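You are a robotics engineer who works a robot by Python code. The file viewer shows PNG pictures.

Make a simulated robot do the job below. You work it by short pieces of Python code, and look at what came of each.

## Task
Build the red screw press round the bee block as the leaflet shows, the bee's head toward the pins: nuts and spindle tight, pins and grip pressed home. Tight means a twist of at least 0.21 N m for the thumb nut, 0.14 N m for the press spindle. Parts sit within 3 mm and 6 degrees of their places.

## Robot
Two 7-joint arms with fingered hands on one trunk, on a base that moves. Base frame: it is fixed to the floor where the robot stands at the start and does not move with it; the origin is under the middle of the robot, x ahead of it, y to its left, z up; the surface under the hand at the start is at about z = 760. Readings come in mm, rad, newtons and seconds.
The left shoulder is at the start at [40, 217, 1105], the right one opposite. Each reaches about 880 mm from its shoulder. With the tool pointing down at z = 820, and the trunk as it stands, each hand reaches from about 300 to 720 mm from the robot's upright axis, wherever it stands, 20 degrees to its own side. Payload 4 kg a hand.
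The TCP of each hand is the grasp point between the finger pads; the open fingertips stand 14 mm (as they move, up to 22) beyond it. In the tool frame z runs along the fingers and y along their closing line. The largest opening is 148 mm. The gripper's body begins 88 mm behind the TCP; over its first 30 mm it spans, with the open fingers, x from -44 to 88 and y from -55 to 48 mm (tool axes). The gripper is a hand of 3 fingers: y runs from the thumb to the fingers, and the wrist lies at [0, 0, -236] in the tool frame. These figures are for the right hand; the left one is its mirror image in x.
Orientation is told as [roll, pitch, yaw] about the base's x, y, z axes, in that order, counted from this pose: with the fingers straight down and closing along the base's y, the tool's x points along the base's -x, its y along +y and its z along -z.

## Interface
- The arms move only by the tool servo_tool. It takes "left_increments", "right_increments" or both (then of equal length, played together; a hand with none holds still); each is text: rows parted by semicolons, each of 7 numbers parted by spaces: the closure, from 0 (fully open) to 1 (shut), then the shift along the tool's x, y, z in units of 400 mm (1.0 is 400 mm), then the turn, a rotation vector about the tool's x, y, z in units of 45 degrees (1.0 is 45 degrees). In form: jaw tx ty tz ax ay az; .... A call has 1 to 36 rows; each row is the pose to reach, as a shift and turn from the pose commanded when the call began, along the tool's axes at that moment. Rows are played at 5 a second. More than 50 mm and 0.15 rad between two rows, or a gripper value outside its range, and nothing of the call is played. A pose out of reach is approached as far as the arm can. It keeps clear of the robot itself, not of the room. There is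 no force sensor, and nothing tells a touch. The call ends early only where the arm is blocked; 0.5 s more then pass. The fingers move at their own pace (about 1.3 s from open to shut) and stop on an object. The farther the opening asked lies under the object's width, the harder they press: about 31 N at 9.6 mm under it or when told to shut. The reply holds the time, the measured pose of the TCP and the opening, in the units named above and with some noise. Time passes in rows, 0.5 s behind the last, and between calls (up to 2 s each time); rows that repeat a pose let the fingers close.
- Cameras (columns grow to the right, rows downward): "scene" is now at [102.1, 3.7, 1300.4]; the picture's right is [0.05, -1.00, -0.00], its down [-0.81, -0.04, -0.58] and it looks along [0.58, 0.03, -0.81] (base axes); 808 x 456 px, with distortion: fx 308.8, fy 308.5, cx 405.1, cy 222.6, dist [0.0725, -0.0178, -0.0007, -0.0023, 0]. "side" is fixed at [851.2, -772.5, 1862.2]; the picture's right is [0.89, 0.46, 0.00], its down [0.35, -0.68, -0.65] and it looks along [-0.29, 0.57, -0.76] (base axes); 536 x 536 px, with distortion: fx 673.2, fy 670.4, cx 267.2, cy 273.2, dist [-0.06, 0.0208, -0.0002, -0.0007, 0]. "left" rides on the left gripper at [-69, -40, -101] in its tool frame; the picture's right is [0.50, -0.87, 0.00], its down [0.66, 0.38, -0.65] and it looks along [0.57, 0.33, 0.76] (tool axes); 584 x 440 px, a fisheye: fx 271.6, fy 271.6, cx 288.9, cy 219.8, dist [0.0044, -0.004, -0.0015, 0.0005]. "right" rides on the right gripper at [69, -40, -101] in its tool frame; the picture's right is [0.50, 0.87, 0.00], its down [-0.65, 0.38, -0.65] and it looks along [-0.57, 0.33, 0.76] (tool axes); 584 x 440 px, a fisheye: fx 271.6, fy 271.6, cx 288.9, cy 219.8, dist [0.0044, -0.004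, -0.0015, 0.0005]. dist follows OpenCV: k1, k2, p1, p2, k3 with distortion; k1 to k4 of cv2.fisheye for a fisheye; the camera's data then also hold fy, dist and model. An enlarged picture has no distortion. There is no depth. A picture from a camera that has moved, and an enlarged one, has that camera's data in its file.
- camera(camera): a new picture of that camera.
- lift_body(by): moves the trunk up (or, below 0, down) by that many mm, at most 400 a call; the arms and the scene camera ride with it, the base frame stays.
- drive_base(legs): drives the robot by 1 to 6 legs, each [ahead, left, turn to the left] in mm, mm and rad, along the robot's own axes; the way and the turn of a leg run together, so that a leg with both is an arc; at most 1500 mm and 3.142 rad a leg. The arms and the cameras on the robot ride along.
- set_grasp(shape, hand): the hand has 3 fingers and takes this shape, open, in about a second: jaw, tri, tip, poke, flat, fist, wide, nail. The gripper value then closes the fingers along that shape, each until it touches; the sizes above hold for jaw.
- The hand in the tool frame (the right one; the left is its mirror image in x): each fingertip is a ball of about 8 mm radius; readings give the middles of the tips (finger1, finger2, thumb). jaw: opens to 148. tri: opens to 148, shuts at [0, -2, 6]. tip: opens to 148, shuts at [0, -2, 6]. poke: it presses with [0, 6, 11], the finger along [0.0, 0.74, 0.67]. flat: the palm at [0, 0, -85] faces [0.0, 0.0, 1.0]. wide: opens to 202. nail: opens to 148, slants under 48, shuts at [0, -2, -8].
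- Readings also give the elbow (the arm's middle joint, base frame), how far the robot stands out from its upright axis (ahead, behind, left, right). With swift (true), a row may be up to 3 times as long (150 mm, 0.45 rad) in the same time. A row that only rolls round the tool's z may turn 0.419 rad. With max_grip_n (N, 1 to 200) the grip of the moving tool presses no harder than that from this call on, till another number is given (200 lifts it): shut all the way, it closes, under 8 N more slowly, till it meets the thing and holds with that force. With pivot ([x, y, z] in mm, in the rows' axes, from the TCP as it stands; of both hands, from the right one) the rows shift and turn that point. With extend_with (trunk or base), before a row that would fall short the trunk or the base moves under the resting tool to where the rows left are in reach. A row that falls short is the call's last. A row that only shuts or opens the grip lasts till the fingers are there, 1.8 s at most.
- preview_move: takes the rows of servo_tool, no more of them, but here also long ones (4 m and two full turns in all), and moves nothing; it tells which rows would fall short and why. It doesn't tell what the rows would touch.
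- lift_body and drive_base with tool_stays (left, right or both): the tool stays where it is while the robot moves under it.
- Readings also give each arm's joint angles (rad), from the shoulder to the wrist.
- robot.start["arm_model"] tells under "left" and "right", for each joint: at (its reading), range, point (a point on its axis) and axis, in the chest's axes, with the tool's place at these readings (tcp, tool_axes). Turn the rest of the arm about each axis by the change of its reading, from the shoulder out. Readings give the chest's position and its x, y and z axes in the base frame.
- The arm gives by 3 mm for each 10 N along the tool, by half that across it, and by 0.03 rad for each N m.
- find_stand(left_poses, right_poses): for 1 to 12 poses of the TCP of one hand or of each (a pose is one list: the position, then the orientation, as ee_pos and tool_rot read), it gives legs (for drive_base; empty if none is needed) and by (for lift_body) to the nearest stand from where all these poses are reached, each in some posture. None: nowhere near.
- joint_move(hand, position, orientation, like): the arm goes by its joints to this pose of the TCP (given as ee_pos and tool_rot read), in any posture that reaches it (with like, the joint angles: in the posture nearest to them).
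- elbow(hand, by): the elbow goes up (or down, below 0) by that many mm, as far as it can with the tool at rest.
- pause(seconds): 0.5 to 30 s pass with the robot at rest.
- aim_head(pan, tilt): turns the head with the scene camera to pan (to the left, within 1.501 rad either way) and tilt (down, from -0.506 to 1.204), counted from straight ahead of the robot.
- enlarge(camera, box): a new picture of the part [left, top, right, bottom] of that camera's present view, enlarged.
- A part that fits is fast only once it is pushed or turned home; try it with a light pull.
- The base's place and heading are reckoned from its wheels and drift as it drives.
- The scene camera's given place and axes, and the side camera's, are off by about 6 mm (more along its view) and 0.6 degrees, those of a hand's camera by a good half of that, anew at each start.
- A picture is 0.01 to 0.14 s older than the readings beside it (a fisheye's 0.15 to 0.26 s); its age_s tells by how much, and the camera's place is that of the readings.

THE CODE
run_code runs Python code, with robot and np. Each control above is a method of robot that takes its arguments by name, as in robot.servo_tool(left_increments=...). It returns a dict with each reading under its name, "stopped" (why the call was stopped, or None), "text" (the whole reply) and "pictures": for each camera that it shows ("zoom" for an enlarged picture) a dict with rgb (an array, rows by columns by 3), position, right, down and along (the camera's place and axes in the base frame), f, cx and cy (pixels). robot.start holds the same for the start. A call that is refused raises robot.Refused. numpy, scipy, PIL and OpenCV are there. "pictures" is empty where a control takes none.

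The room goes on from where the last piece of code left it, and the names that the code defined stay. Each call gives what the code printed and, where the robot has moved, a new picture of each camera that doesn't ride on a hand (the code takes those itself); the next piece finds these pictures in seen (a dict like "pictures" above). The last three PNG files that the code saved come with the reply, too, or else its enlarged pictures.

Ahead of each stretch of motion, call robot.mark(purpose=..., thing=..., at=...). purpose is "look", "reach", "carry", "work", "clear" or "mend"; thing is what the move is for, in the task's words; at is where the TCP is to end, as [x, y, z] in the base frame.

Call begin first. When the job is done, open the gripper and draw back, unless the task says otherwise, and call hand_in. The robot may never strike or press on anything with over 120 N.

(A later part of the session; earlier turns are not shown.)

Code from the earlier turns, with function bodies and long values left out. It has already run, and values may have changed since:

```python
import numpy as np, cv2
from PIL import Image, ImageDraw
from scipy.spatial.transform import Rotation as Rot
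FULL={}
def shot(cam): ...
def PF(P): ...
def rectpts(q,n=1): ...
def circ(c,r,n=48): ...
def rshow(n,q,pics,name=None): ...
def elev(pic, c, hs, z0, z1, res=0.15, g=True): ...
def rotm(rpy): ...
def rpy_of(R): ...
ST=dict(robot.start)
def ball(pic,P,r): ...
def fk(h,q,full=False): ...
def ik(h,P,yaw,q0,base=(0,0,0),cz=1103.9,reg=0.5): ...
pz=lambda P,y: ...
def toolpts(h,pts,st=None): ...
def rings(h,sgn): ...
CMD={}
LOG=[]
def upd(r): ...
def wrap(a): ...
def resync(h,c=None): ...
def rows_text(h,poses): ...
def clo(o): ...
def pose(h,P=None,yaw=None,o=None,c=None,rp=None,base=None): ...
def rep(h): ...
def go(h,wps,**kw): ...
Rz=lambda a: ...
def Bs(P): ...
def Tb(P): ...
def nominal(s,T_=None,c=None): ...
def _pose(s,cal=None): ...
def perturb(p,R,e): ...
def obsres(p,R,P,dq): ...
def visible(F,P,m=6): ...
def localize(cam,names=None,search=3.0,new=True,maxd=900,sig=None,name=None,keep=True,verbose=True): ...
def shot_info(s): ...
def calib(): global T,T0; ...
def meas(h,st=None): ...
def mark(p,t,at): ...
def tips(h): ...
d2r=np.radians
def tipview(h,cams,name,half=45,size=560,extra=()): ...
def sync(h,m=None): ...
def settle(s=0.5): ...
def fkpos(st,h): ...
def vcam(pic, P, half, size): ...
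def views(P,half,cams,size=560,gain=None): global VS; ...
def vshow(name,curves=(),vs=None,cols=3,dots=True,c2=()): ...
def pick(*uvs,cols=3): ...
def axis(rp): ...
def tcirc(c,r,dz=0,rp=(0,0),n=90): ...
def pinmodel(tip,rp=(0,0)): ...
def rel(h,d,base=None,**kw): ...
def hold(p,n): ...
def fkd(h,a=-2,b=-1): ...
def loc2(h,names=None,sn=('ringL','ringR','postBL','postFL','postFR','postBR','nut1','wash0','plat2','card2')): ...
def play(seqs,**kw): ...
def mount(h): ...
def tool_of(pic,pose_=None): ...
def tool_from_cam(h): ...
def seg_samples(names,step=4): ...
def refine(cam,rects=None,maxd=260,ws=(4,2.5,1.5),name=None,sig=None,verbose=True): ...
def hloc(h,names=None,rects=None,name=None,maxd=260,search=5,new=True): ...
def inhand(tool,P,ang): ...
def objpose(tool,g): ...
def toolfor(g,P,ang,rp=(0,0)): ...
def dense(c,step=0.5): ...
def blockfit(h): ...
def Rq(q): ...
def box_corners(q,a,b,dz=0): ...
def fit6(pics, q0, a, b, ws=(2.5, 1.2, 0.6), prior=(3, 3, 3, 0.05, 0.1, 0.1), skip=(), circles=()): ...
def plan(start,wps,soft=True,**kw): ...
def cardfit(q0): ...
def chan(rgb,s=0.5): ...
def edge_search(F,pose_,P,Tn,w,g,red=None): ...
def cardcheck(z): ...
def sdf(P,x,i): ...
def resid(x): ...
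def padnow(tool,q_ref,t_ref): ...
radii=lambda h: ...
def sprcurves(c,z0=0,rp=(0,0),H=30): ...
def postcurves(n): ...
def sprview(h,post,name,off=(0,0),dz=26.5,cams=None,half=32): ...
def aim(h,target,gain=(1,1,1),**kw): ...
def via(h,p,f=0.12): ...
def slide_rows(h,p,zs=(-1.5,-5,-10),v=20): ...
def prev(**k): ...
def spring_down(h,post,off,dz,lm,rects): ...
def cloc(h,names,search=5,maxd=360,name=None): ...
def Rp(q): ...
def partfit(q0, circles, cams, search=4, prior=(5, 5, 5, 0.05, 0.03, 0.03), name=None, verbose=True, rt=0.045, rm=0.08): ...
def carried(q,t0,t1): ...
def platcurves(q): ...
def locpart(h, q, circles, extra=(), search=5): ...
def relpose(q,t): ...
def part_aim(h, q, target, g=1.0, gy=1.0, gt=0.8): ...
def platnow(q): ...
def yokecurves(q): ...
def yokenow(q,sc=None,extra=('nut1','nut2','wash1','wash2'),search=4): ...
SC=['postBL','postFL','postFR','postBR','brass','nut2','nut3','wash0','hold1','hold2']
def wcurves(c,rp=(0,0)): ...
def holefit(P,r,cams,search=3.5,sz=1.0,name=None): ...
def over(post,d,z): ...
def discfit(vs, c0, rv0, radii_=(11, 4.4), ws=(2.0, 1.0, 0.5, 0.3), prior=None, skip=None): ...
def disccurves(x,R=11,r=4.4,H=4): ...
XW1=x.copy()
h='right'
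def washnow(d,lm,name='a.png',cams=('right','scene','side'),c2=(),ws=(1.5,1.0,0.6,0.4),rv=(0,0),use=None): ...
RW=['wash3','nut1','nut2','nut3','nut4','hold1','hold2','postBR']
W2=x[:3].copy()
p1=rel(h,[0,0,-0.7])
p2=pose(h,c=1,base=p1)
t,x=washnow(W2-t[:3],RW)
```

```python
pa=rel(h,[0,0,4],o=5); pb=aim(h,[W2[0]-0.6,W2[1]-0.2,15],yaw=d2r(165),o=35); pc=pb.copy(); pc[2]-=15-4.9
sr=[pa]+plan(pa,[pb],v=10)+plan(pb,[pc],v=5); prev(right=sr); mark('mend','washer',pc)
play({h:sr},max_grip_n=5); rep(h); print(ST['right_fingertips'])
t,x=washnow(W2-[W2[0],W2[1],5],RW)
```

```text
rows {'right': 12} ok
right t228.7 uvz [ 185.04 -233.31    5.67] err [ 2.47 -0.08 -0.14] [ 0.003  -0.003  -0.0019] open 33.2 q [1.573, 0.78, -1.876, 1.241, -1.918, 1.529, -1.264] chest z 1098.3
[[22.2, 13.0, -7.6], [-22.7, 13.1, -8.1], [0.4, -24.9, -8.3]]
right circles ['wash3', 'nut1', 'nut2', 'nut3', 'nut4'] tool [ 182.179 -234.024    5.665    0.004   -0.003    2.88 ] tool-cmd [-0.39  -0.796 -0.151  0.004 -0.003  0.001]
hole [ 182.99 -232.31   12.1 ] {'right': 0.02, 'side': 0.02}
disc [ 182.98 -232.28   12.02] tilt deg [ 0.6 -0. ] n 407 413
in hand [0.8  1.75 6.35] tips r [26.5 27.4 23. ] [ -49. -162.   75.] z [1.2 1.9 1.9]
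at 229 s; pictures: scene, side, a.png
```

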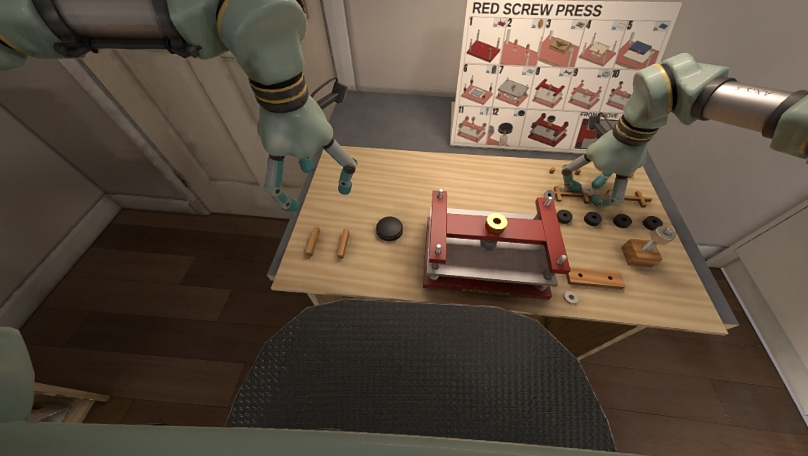

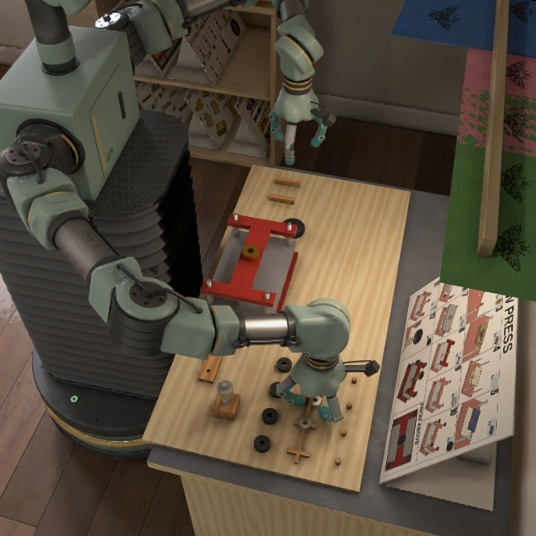

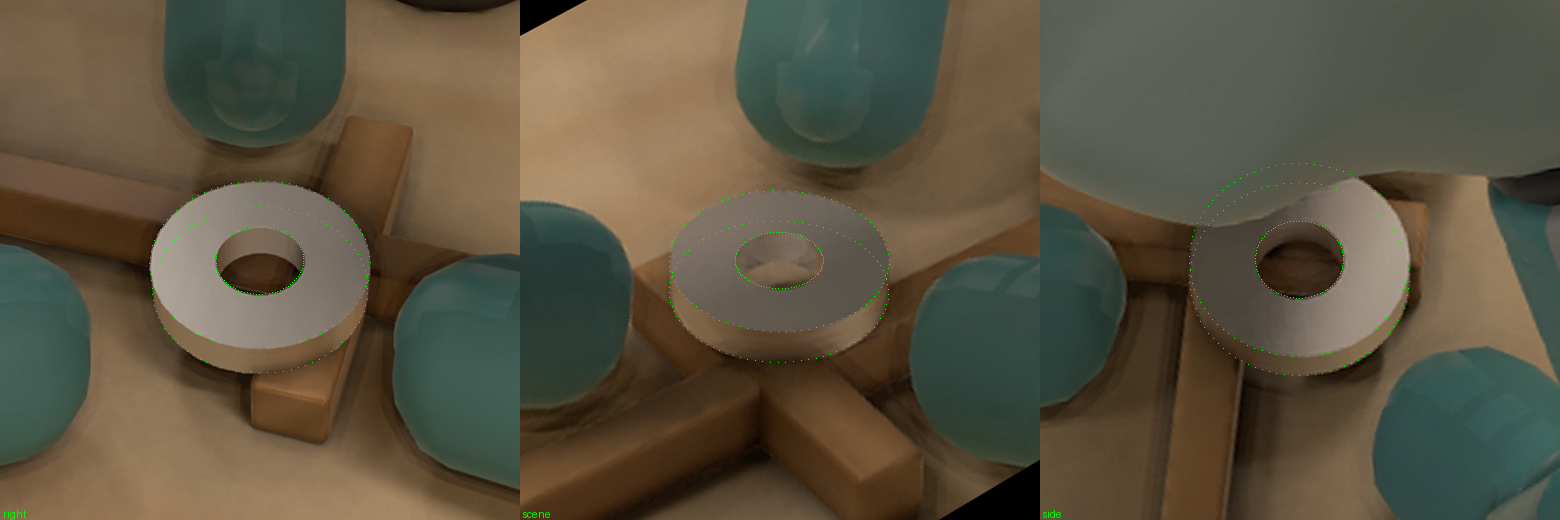

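```python
W2=x[:3].copy()
p1=rel(h,[0.1,1.9,-1.2]); mark('mend','washer',p1)
play({h:[rel(h,[0.1,1.7,-1.0]),p1]},max_grip_n=5); t=cloc(h,RW)
if np.hypot(*(t[:2]-W2[:2]-[-0.5,0.3]))<1.3 and 3.3<t[2]<5.4:
    p2=pose(h,c=1); play({h:[p2,p2,p2]},max_grip_n=5); rep(h); print(ST['right_fingertips'],radii(h))
    t,x=washnow(W2-t[:3],RW)
else: Image.fromarray(FULL['right'].rgb).save('a.png')
```

```text
right circles ['wash3', 'nut1', 'nut2', 'nut3', 'nut4'] tool [ 182.449 -231.785    4.347    0.004   -0.004    2.88 ] tool-cmd [-0.221 -0.456 -0.268  0.004 -0.004  0.001]
right t231.0 uvz [ 184.01 -231.53    4.27] err [ 1.35 -0.2  -0.34] [ 0.003  -0.003  -0.0019] open 18.6 q [1.569, 0.78, -1.874, 1.25, -1.922, 1.525, -1.251] chest z 1098.3
[[13.8, 7.4, -8.8], [-15.1, 8.3, -8.3], [0.4, -17.1, -8.8]] [15.7, 17.2, 17.1]
right circles ['wash3', 'nut2', 'nut3', 'nut4'] tool [ 181.01  -232.099    3.467    0.004   -0.004    2.88 ] tool-cmd [-1.66  -0.77  -1.149  0.004 -0.004  0.   ]
hole [ 181.42 -231.37   12.23] {'right': 0.02, 'side': 0.02}
disc [ 181.43 -231.36   12.22] tilt deg [ 1.9 -0.1] n 287 293
in hand [0.42 0.74 8.76] tips r [15.9 17.8 16.3] [ -46. -164.   74.] z [ 0.  -0.4 -0. ]
at 231 s; pictures: scene, side, a.png
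```

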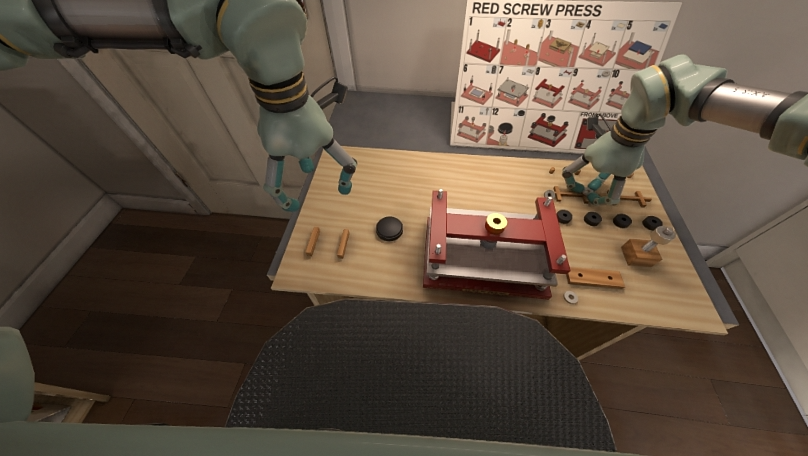

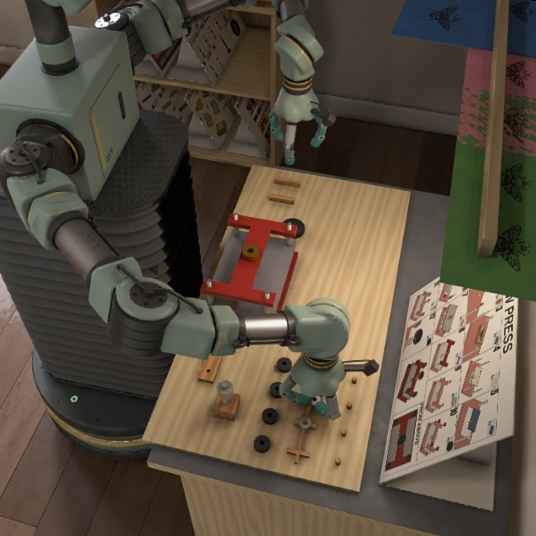

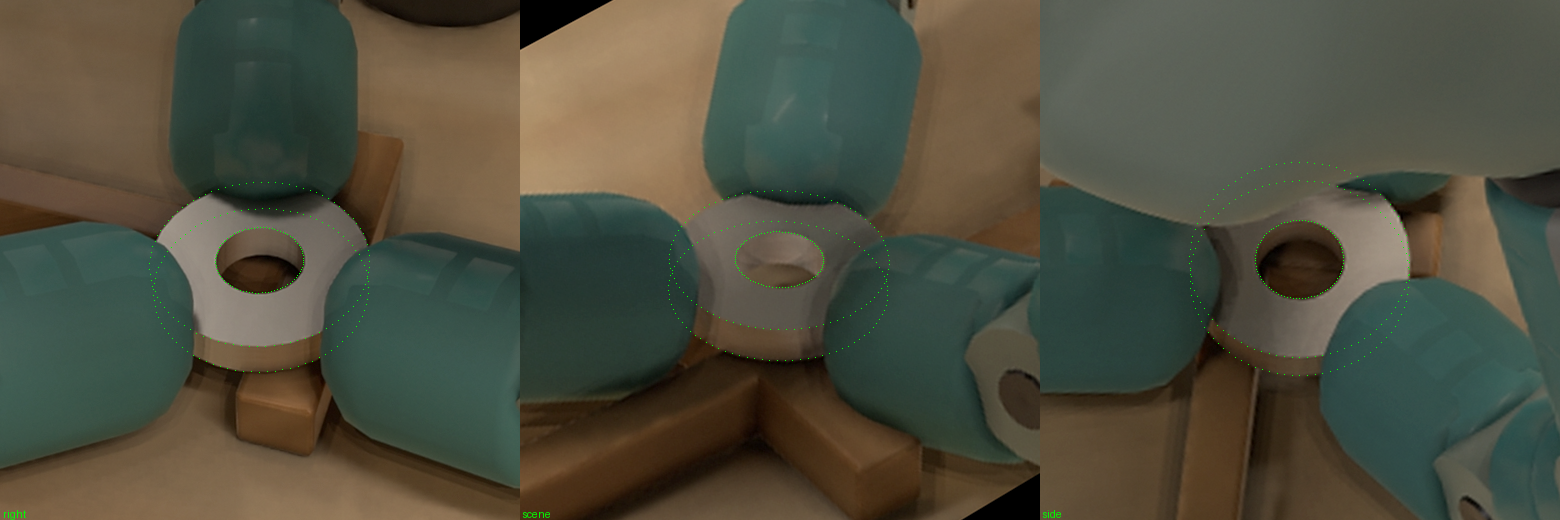

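```python
dW=x[:3]-t[:3]
rows=[rel(h,[0,0,d]) for d in (2,6,12,18,21.7,22)]; mark('carry','washer',[57,92,118])
play({h:rows},max_grip_n=5); rep(h); print(ST['right_fingertips'],radii(h))
t,x=washnow(dW,RW)
```

```text
right t232.7 uvz [ 183.48 -231.61   26.27] err [ 0.81 -0.29 -0.34] [ 0.003  -0.003  -0.0019] open 17.7 q [1.616, 0.785, -1.881, 1.264, -1.92, 1.569, -1.269] chest z 1098.3
[[13.7, 7.7, -9.3], [-13.0, 6.8, -9.0], [0.4, -17.1, -8.8]] [15.7, 14.7, 17.1]
right circles ['wash3', 'nut1', 'nut2', 'nut3', 'nut4', 'hold2'] tool [ 182.02  -231.541   25.972    0.004   -0.003    2.881] tool-cmd [-0.65  -0.213 -0.644  0.004 -0.003  0.001]
hole [ 182.44 -230.8    34.73] {}
disc [ 183.07 -231.37   34.36] tilt deg [-0.6 -5.2] n 112 157
in hand [1.05 0.17 8.39] tips r [15.1 15.7 16.7] [ -47. -168.   77.] z [0.9 0.7 0.3]
at 233 s; pictures: scene, side, a.png
```

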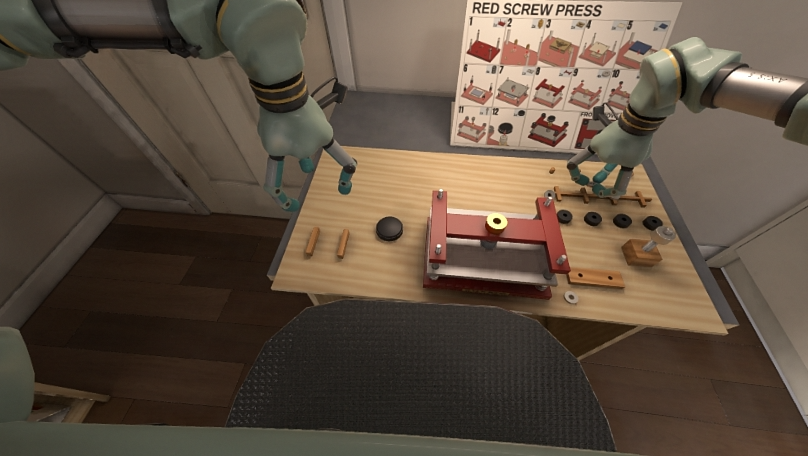

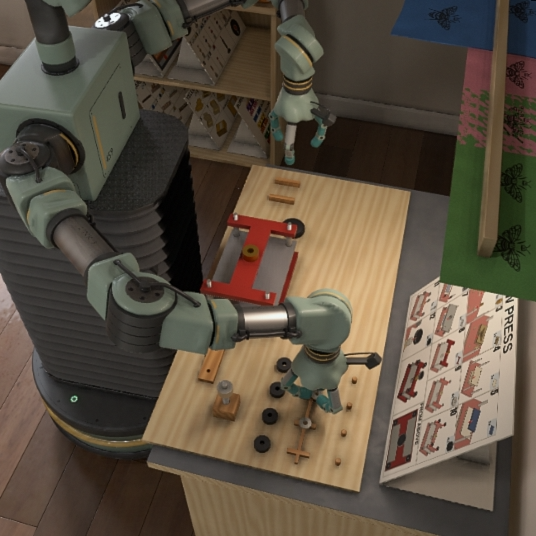

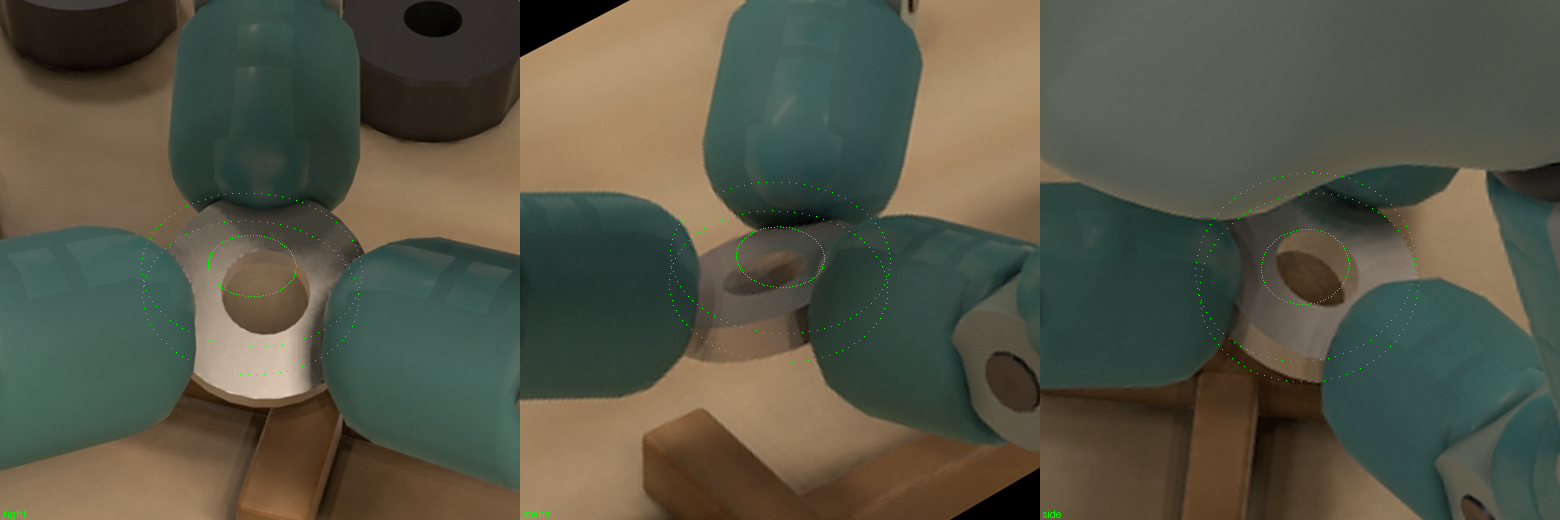

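```python
X,e=pick((265,291),(760,273),(1314,281)); print(X.round(2),e)
best=None
for rv in ([0,0.4],[-0.2,0.4],[0.2,0.4]):
    x=discfit(VS,X,rv,ws=(2,1.2,0.7,0.4),prior=[1,1,1,0.5,0.5])
x=discfit(VS,X,[-0.1,0.42],ws=(2,1.2,0.7,0.4),prior=[1,1,1,0.5,0.5]); vshow('a.png',disccurves(x))
def tipsrel(t,x):
    Tt=t[:3]+np.array(ST[h+'_fingertips'])@rotm(t[3:]).T; e=(Tt-x[:3])@axis(x[3:])
    print('in hand',(x[:3]-t[:3]).round(2),'tips in the disc frame r',np.hypot(e[:,0],e[:,1]).round(1),np.degrees(np.arctan2(e[:,1],e[:,0])).round(0),'above top',e[:,2].round(1))
tipsrel(t,x)
```

```text
[ 184.13 -230.29   31.61] [0.6, 0.68, 0.93]
disc [ 184.11 -230.1    32.21] tilt deg [-6.  21.1] n 229 280
disc [ 184.11 -230.1    32.21] tilt deg [-6.  21.1] n 229 280
disc [ 184.11 -230.1    32.21] tilt deg [-6.  21.1] n 229 280
disc [ 184.11 -230.1    32.21] tilt deg [-6.  21.1] n 229 280
in hand [2.09 1.44 6.24] tips in the disc frame r [14.9 16.8 14.7] [ -59. -164.   85.] above top [ 4.9 -3.7  4.8]
at 233 s; pictures: a.png
```

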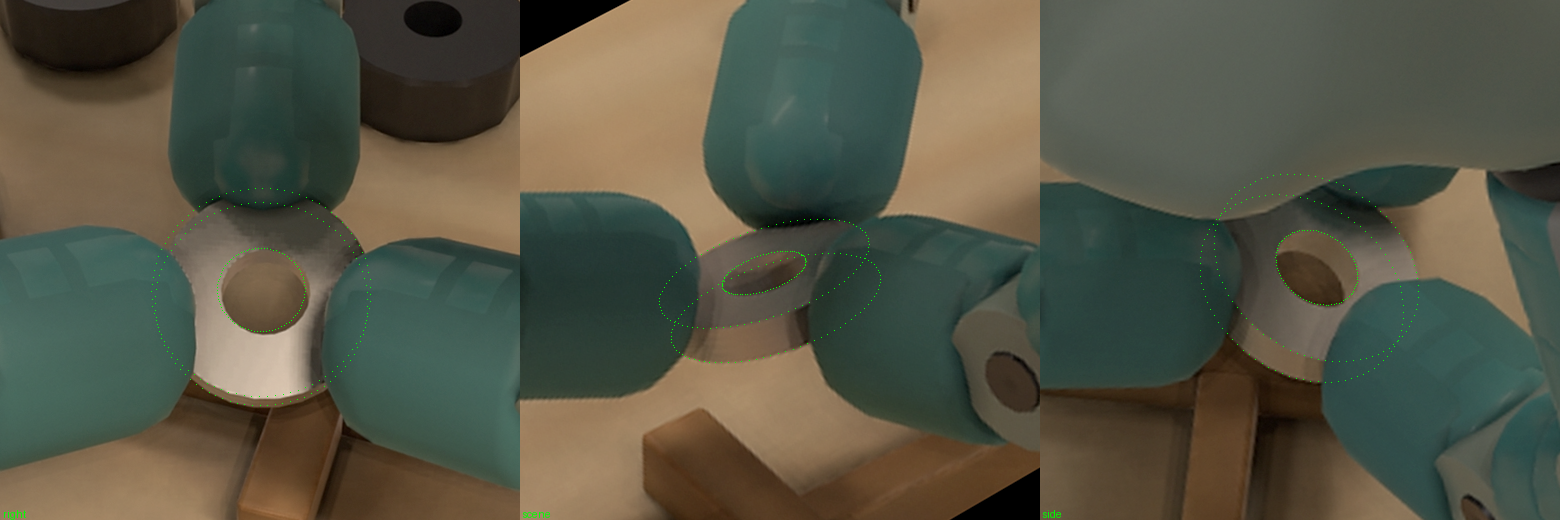

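```python
x_prev=x.copy(); t_prev=t.copy()
def discnow(xp,tp,lm,name='a.png',cams=('right','scene','side'),c2=(),ws=(2,1.2,0.7,0.4),sc=None):
    t=cloc(h,lm); localize('scene',sc or SC,verbose=False)
    D=rotm(t[3:])@rotm(tp[3:]).T; X=t[:3]+D@(xp[:3]-tp[:3]); n=D@axis(xp[3:])[:,2]; ax=np.cross([0,0,1.],n); rv=ax/max(np.linalg.norm(ax),1e-9)*np.arccos(min(1,n[2]))
    print('expected',X.round(2),np.degrees(rv[:2]).round(1))
    vs=views(X,26,list(cams),size=520,gain=0.8)
    x=discfit(vs,X,rv[:2],ws=ws,prior=[1.5,1.5,1.5,0.2,0.2]); vshow(name,disccurves(x),c2=c2); tipsrel(t,x); return t,x
p=pose(h,[160,-60,24],d2r(150))
sr=plan(CMD[h],[pose(h,[182,-170,28]),p],v=22,acc=0.2); prev(right=sr); mark('carry','washer',[57,92,118])
play({h:sr},max_grip_n=5); rep(h); print(ST['right_fingertips'],radii(h))
t,x=discnow(x_prev,t_prev,['nut1','nut2','nut3','wash3','postBR','postBL','brass','hold1'])
```

```text
rows {'right': 14} ok
right t236.4 uvz [161.27 -60.74  23.97] err [ 1.27 -0.74 -0.03] [ 0.001  -0.002   0.0049] open 15.3 q [1.58, 0.553, -1.808, 1.456, -2.012, 1.599, -0.583] chest z 1099.7
[[13.7, 6.6, -7.7], [-14.3, 6.0, -8.2], [0.2, -17.7, -8.5]] [15.2, 15.5, 17.7]
right circles ['nut2', 'nut3', 'wash3', 'hold1'] tool [159.544 -60.136  22.628   0.002  -0.002   2.624] tool-cmd [-0.456 -0.136 -1.372  0.002 -0.002  0.006]
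expected [161.93 -59.28  28.87] [-0.3 21.9]
disc [161.64 -58.87  27.86] tilt deg [-2.8 20.8] n 274 305
in hand [2.1  1.26 5.23] tips in the disc frame r [14.9 17.4 14.7] [-69. 178.  70.] above top [ 4.  -3.4  6.1]
at 236 s; pictures: scene, side, a.png
```

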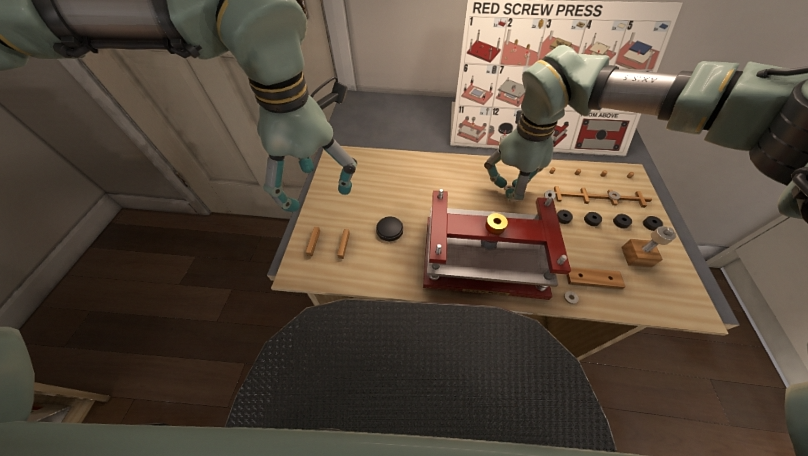

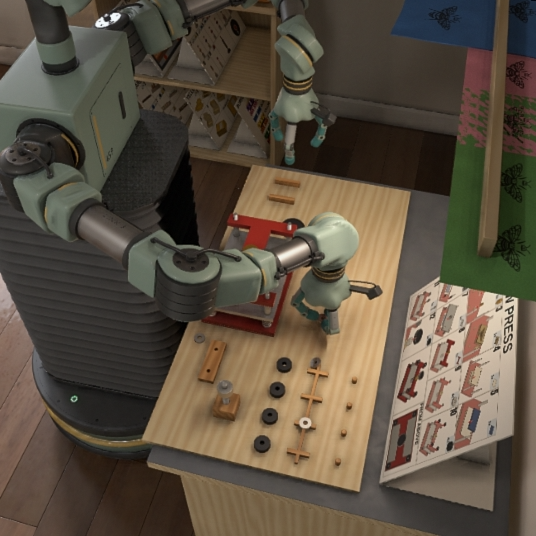

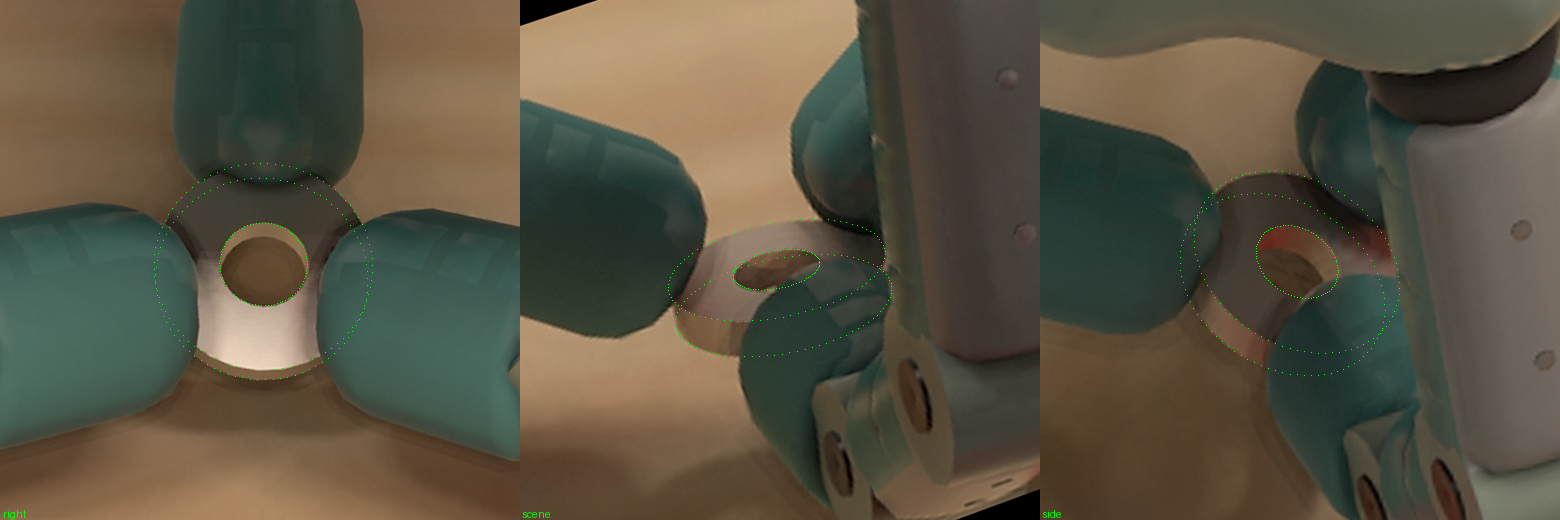

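```python
LB=['nut1','nut2','nut3','wash3','postBR','postBL','brass','hold1']
settle(0.5); t1,x1=discnow(x,t,LB)
settle(1.5); t2,x2=discnow(x1,t1,LB); print(ST['right_fingertips'])
```

```text
right circles ['nut2', 'nut3', 'wash3', 'hold1'] tool [159.548 -60.292  22.678   0.002  -0.002   2.624] tool-cmd [-0.452 -0.292 -1.322  0.002 -0.002  0.006]
expected [161.65 -59.03  27.91] [-2.8 20.8]
disc [161.65 -58.96  27.9 ] tilt deg [-2.7 20.8] n 273 306
in hand [2.1  1.33 5.23] tips in the disc frame r [15.  17.4 14.7] [-69. 178.  69.] above top [ 4.  -3.4  6.1]
right circles ['nut2', 'nut3', 'wash3', 'hold1'] tool [159.543 -60.234  22.696   0.002  -0.002   2.624] tool-cmd [-0.457 -0.234 -1.304  0.002 -0.002  0.006]
expected [161.64 -58.9   27.92] [-2.7 20.8]
disc [161.66 -58.92  27.92] tilt deg [-2.9 20.9] n 269 303
in hand [2.11 1.31 5.23] tips in the disc frame r [15.  17.4 14.7] [-69. 178.  70.] above top [ 3.9 -3.4  6.1]
[[13.7, 6.6, -7.7], [-14.3, 6.0, -8.2], [0.2, -17.7, -8.5]]
at 238 s; pictures: scene, side, a.png
```

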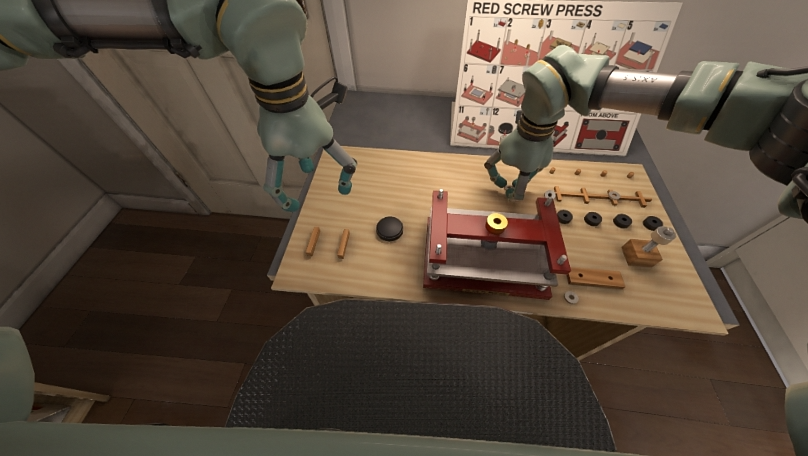

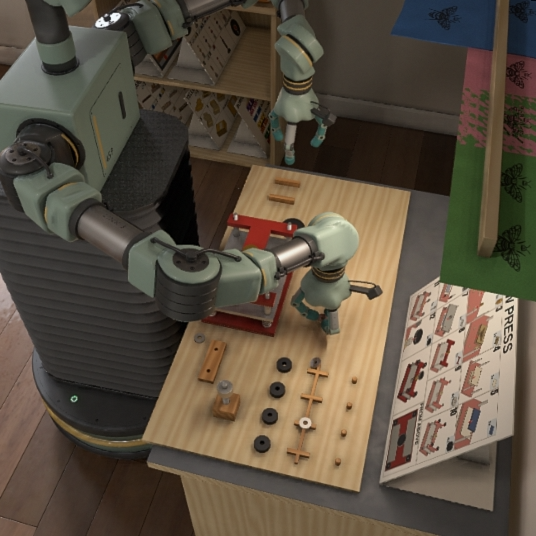

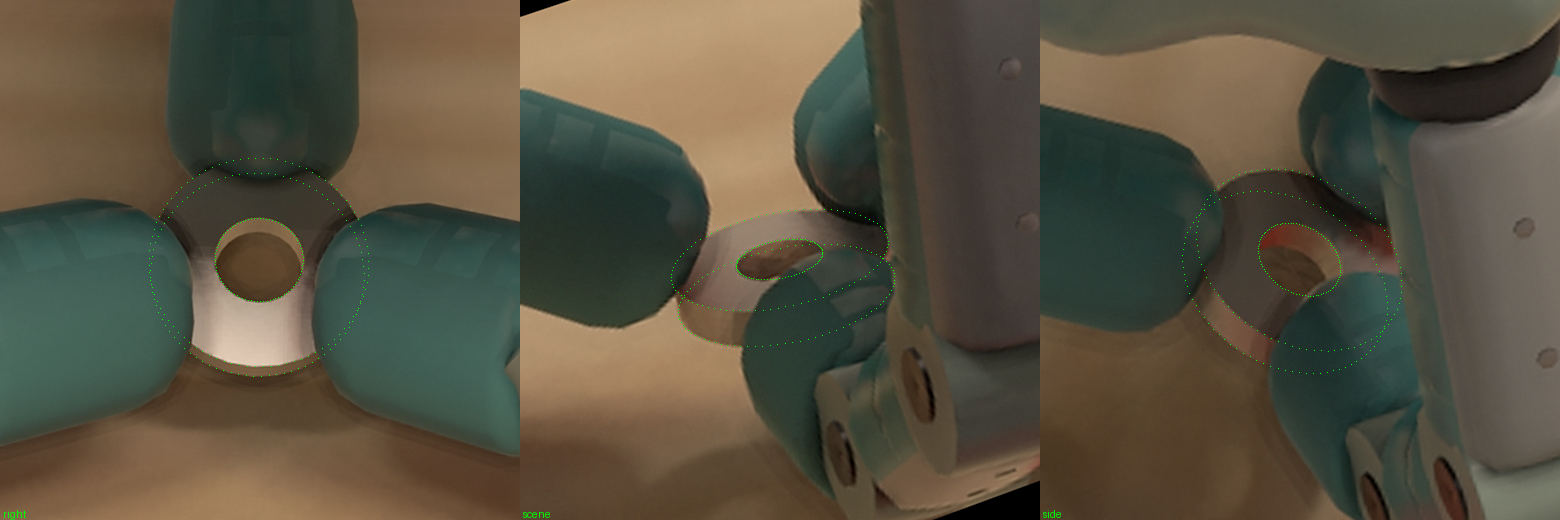

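```python
def disc_aim(h,t,x,target,yaw=None,level=1.0,g=1.0):
    # hand pose that brings the held disc's top centre to target, with its tilt taken out by the share 'level'
    p=CMD[h].copy(); dy=0 if yaw is None else yaw-p[5]
    D=Rz(dy)@Rot.from_rotvec(-level*np.array([x[3],x[4],0])).as_matrix()
    p[:3]+=(np.asarray(target,float)-x[:3])*[g,g,1]+(np.eye(3)-D)@(x[:3]-t[:3])
    a=rpy_of(D@rotm(p[3:6])); a[2]=p[5]+dy+wrap(a[2]-p[5]-dy); p[3:6]=a; return p
t,x=t2,x2
pe=disc_aim(h,t,x,[57,-92,130],yaw=d2r(175),level=0.78); print(pe.round(3))
w1=pose(h,[157,-78,pe[2]+12]); w1[3:6]=0.55*w1[3:6]+0.45*pe[3:6]; w2=rel(h,[0,0,10],base=pe)
sr=plan(CMD[h],[w1,w2,pe],v=20,acc=0.2,rnd=25,vend=0.06); print(np.array(sr)[:,:3].round(0).tolist())
prev(right=sr); mark('carry','washer',pe)
play({h:sr},max_grip_n=5); rep(h); print(ST['right_fingertips'],radii(h))
LP=['postBL','postFL','postFR','brass','nut1','nut2','nut3','nut4','wash3','hold1','hold2','wash0']
SC2=['postBL','postFL','postFR','brass','nut2','nut3','wash0','wash3','hold1','hold2']
t,x=discnow(x,t,LP,c2=postcurves('postBR')[:1],sc=SC2)
```

```text
[ 57.414 -92.995 125.648  -0.179   0.225   3.034   1.   ]
[[160.0, -61.0, 28.0], [160.0, -62.0, 36.0], [159.0, -64.0, 48.0], [159.0, -66.0, 63.0], [158.0, -69.0, 83.0], [158.0, -72.0, 102.0], [156.0, -76.0, 122.0], [144.0, -80.0, 136.0], [124.0, -83.0, 137.0], [105.0, -86.0, 137.0], [88.0, -88.0, 136.0], [74.0, -90.0, 136.0], [64.0, -92.0, 135.0], [57.0, -93.0, 131.0], [57.0, -93.0, 127.0], [57.0, -93.0, 126.0], [57.0, -93.0, 126.0]]
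rows {'right': 17} ok
right t241.9 uvz [ 60.72 -94.91 126.17] err [ 3.31 -1.92  0.53] [-0.0012 -0.0082 -0.003 ] open 16.8 q [1.775, 0.967, -1.74, 2.169, -2.101, 1.525, -0.66] chest z 1099.3
[[14.0, 6.0, -8.9], [-12.4, 6.9, -7.9], [0.5, -17.1, -8.8]] [15.2, 14.2, 17.1]
right circles ['postBL', 'postFL', 'postFR', 'brass', 'nut1', 'nut2', 'nut3', 'nut4', 'wash3', 'hold1', 'hold2'] tool [ 58.3   -95.127 126.538  -0.178   0.217   3.033] tool-cmd [ 0.886 -2.131  0.89   0.    -0.008 -0.001]
expected [ 58.39 -93.92 132.2 ] [-2.3  4.3]
disc [ 58.45 -93.55 132.07] tilt deg [0.9 2. ] n 196 234
in hand [0.15 1.57 5.54] tips in the disc frame r [14.9 16.6 13.9] [ -43. -150.   93.] above top [ 5.5 -2.2  5.8]
at 242 s; pictures: scene, side, a.png
```

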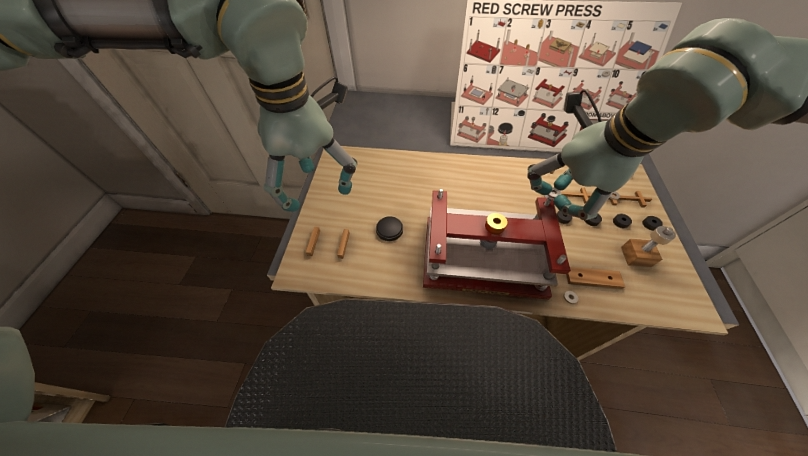

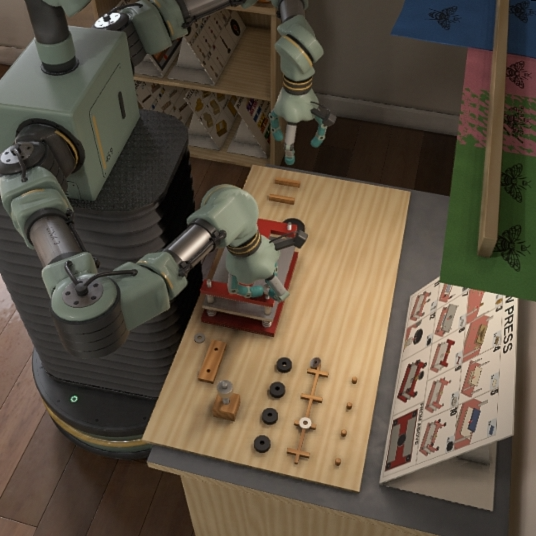

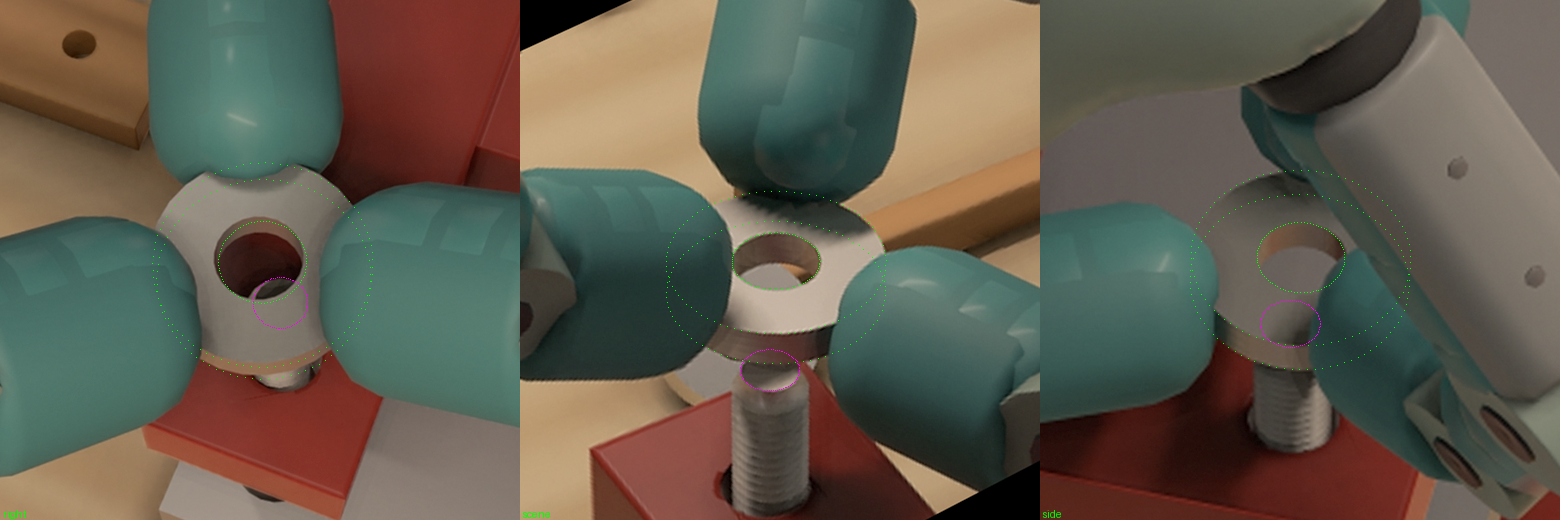

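```python
p=disc_aim(h,t,x,[57,-92,125.2],level=0,g=0.85); mark('carry','washer',p)
play({h:plan(CMD[h],[p],v=4)},max_grip_n=5); rep(h)
t,x=discnow(x,t,LP,c2=postcurves('postBR')[:1],sc=SC2,ws=(1.2,0.7,0.4))
```

```text
right t243.1 uvz [ 58.29 -92.6  120.17] err [ 2.11 -0.92  1.4 ] [-0.0042 -0.0012 -0.003 ] open 16.7 q [1.756, 0.969, -1.744, 2.185, -2.126, 1.511, -0.635] chest z 1099.3
right circles ['postBL', 'postFL', 'postFR', 'brass', 'nut1', 'nut2', 'nut3', 'nut4', 'wash3', 'hold1', 'hold2'] tool [ 56.322 -93.164 119.245  -0.18    0.224   3.033] tool-cmd [ 0.143 -1.491  0.471 -0.001 -0.001 -0.001]
expected [ 56.43 -91.6  124.78] [0.9 1.6]
disc [ 56.23 -91.46 125.17] tilt deg [-2.3  3.1] n 211 273
in hand [-0.09  1.71  5.92] tips in the disc frame r [15.2 16.9 14. ] [ -44. -151.   97.] above top [ 4.9 -2.3  5.5]
at 243 s; pictures: scene, side, a.png
```

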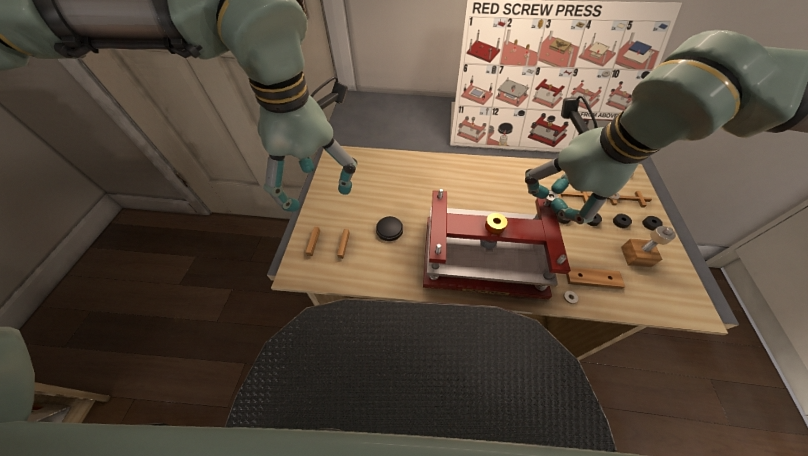

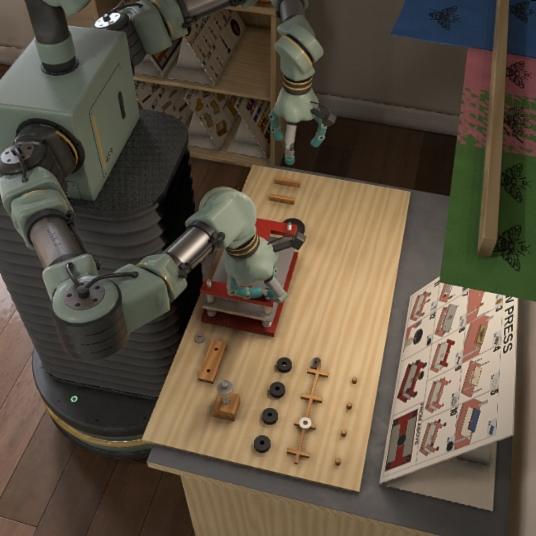

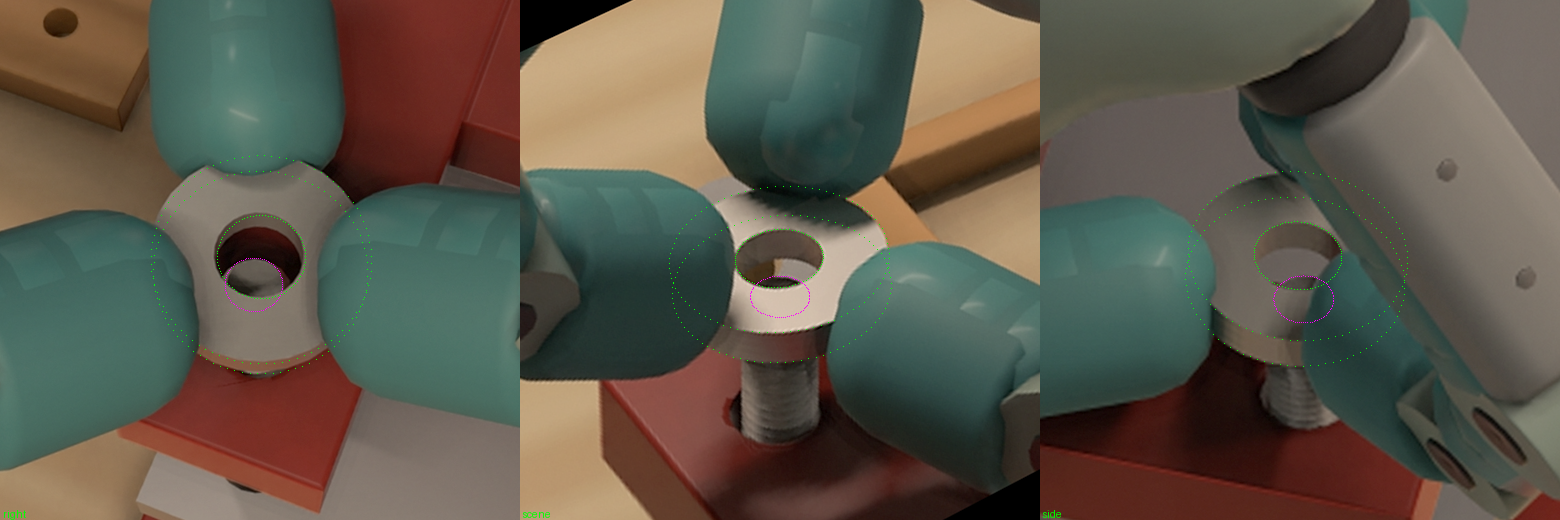

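```python
p=rel(h,[0.55,-0.25,-1.0]); rows=[p]+[rel(h,[0,0,-d],base=p) for d in (1.5,3,5,7.2,7.5)]; mark('carry','washer',rows[-1])
play({h:rows},max_grip_n=5); rep(h); print(radii(h))
t,x=discnow(x,t,LP,c2=postcurves('postBR')[:1],sc=SC2,ws=(1.2,0.7,0.4))
```

```text
right t244.7 uvz [ 56.97 -92.08 109.77] err [ 0.24 -0.16 -0.5 ] [-0.0042 -0.0012 -0.003 ] open 16.3 q [1.735, 0.967, -1.751, 2.185, -2.145, 1.494, -0.623] chest z 1099.3
[15.5, 14.9, 17.4]
right circles ['postBL', 'postFL', 'postFR', 'brass', 'nut1', 'nut2', 'nut3', 'nut4', 'wash3', 'hold1', 'hold2'] tool [ 57.142 -92.853 109.574  -0.18    0.224   3.032] tool-cmd [ 0.412 -0.929 -0.7   -0.001 -0.001 -0.002]
expected [ 57.06 -91.14 115.49] [-2.3  3.1]
disc [ 56.65 -91.51 115.24] tilt deg [-2.7  2. ] n 181 251
in hand [-0.49  1.34  5.67] tips in the disc frame r [15.8 16.4 14.3] [ -45. -158.   94.] above top [ 4.8 -2.8  5.9]
at 245 s; pictures: scene, side, a.png
```

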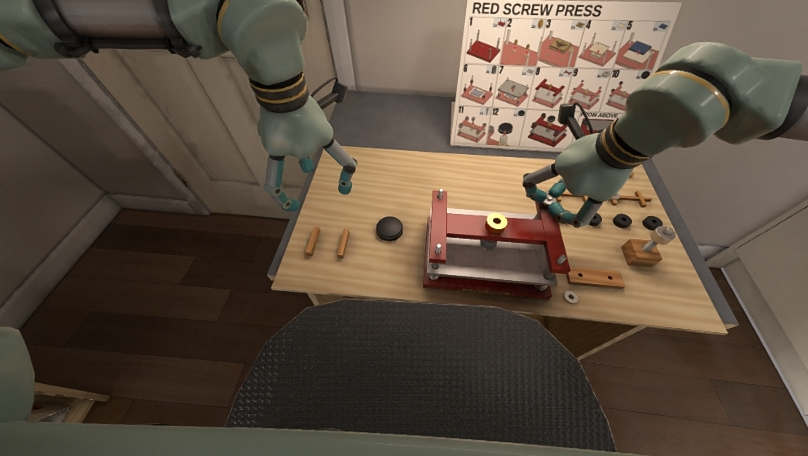

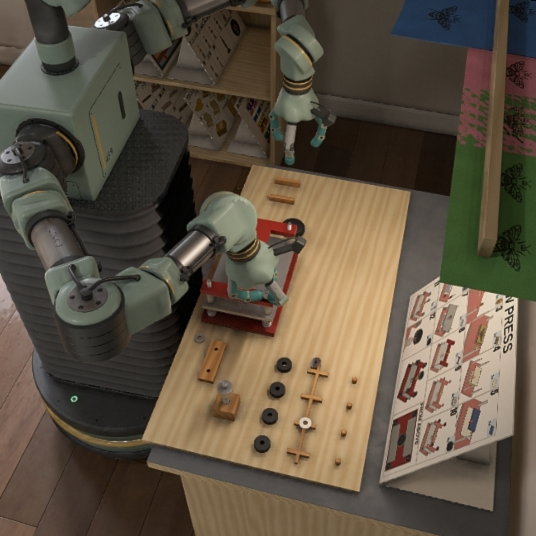

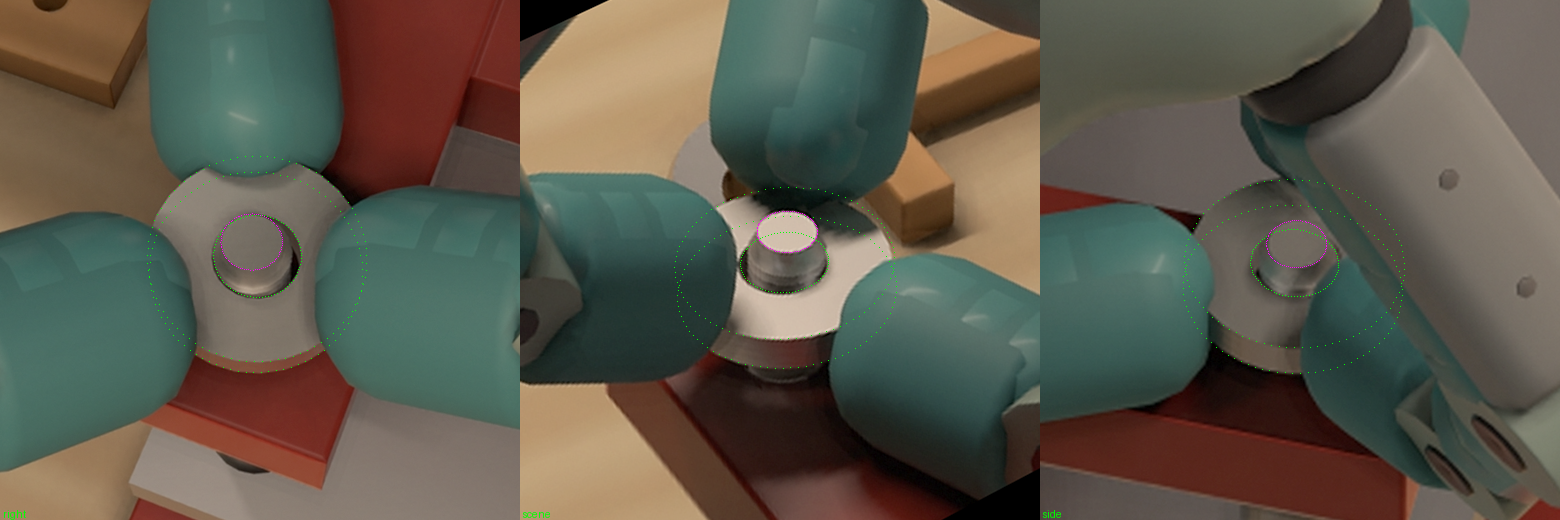

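```python
o1=rel(h,[0,0,1.5],o=30); w1=rel(h,[2,0,24],base=o1)
w2=pose(h,[140,-125,135],d2r(130),rp=(0,0),o=20); w3=pose(h,[165,-140,75],d2r(120),rp=(0,0),o=14); w4=pose(h,[165,-140,32],d2r(120),rp=(0,0),o=14)
sr=[o1]+plan(o1,[w1,w2,w3,w4],rnd=20); print(np.array(sr)[:,:3].round(0).tolist())
prev(right=sr); mark('clear','washer',w1); mark('reach','washer',w4)
play({h:sr},max_grip_n=5); rep(h); print(ST['right_fingertips'])
t=cloc(h,LB); localize('scene',SC)
vs=views([57,-92,108],24,['scene','side'],size=520,gain=0.8); x=discfit(vs,[57,-92,107],[0,0],ws=(1,0.6,0.4),prior=[1,1,2,0.1,0.1]); vshow('a.png',disccurves(x),cols=2)
vs=views(XW1[:3]+[0,0,5],36,['right','scene','side'],size=520,gain=0.8); vshow('b.png',disccurves(XW1))
```

```text
[[57.0, -92.0, 112.0], [58.0, -92.0, 125.0], [67.0, -95.0, 135.0], [80.0, -101.0, 136.0], [94.0, -106.0, 135.0], [107.0, -112.0, 135.0], [120.0, -117.0, 135.0], [134.0, -123.0, 133.0], [149.0, -131.0, 113.0], [162.0, -138.0, 79.0], [165.0, -140.0, 52.0], [165.0, -140.0, 37.0], [165.0, -140.0, 32.0], [165.0, -140.0, 32.0]]
rows {'right': 14} ok
right t247.7 uvz [ 164.54 -140.18   30.27] err [-0.46 -0.18 -1.73] [ 0.001  -0.004  -0.0005] open 14.6 q [1.564, 0.71, -1.756, 1.442, -2.047, 1.653, -0.246] chest z 1099.3
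[[13.1, 6.9, -9.4], [-12.4, 6.9, -8.6], [-0.3, -15.7, -8.0]]
right circles ['nut1', 'nut3', 'wash3'] tool [ 163.514 -140.325   30.664    0.004   -0.005    2.095] tool-cmd [-1.486 -0.325 -1.336  0.004 -0.005  0.   ]
loc scene 10 shift [-0.1  -0.25 -0.04] [-0.      0.      0.0003] res 0.04 
disc [ 57.19 -91.71 106.85] tilt deg [2.5 1.2] n 83 120
at 248 s; pictures: scene, side, a.png, b.png
```

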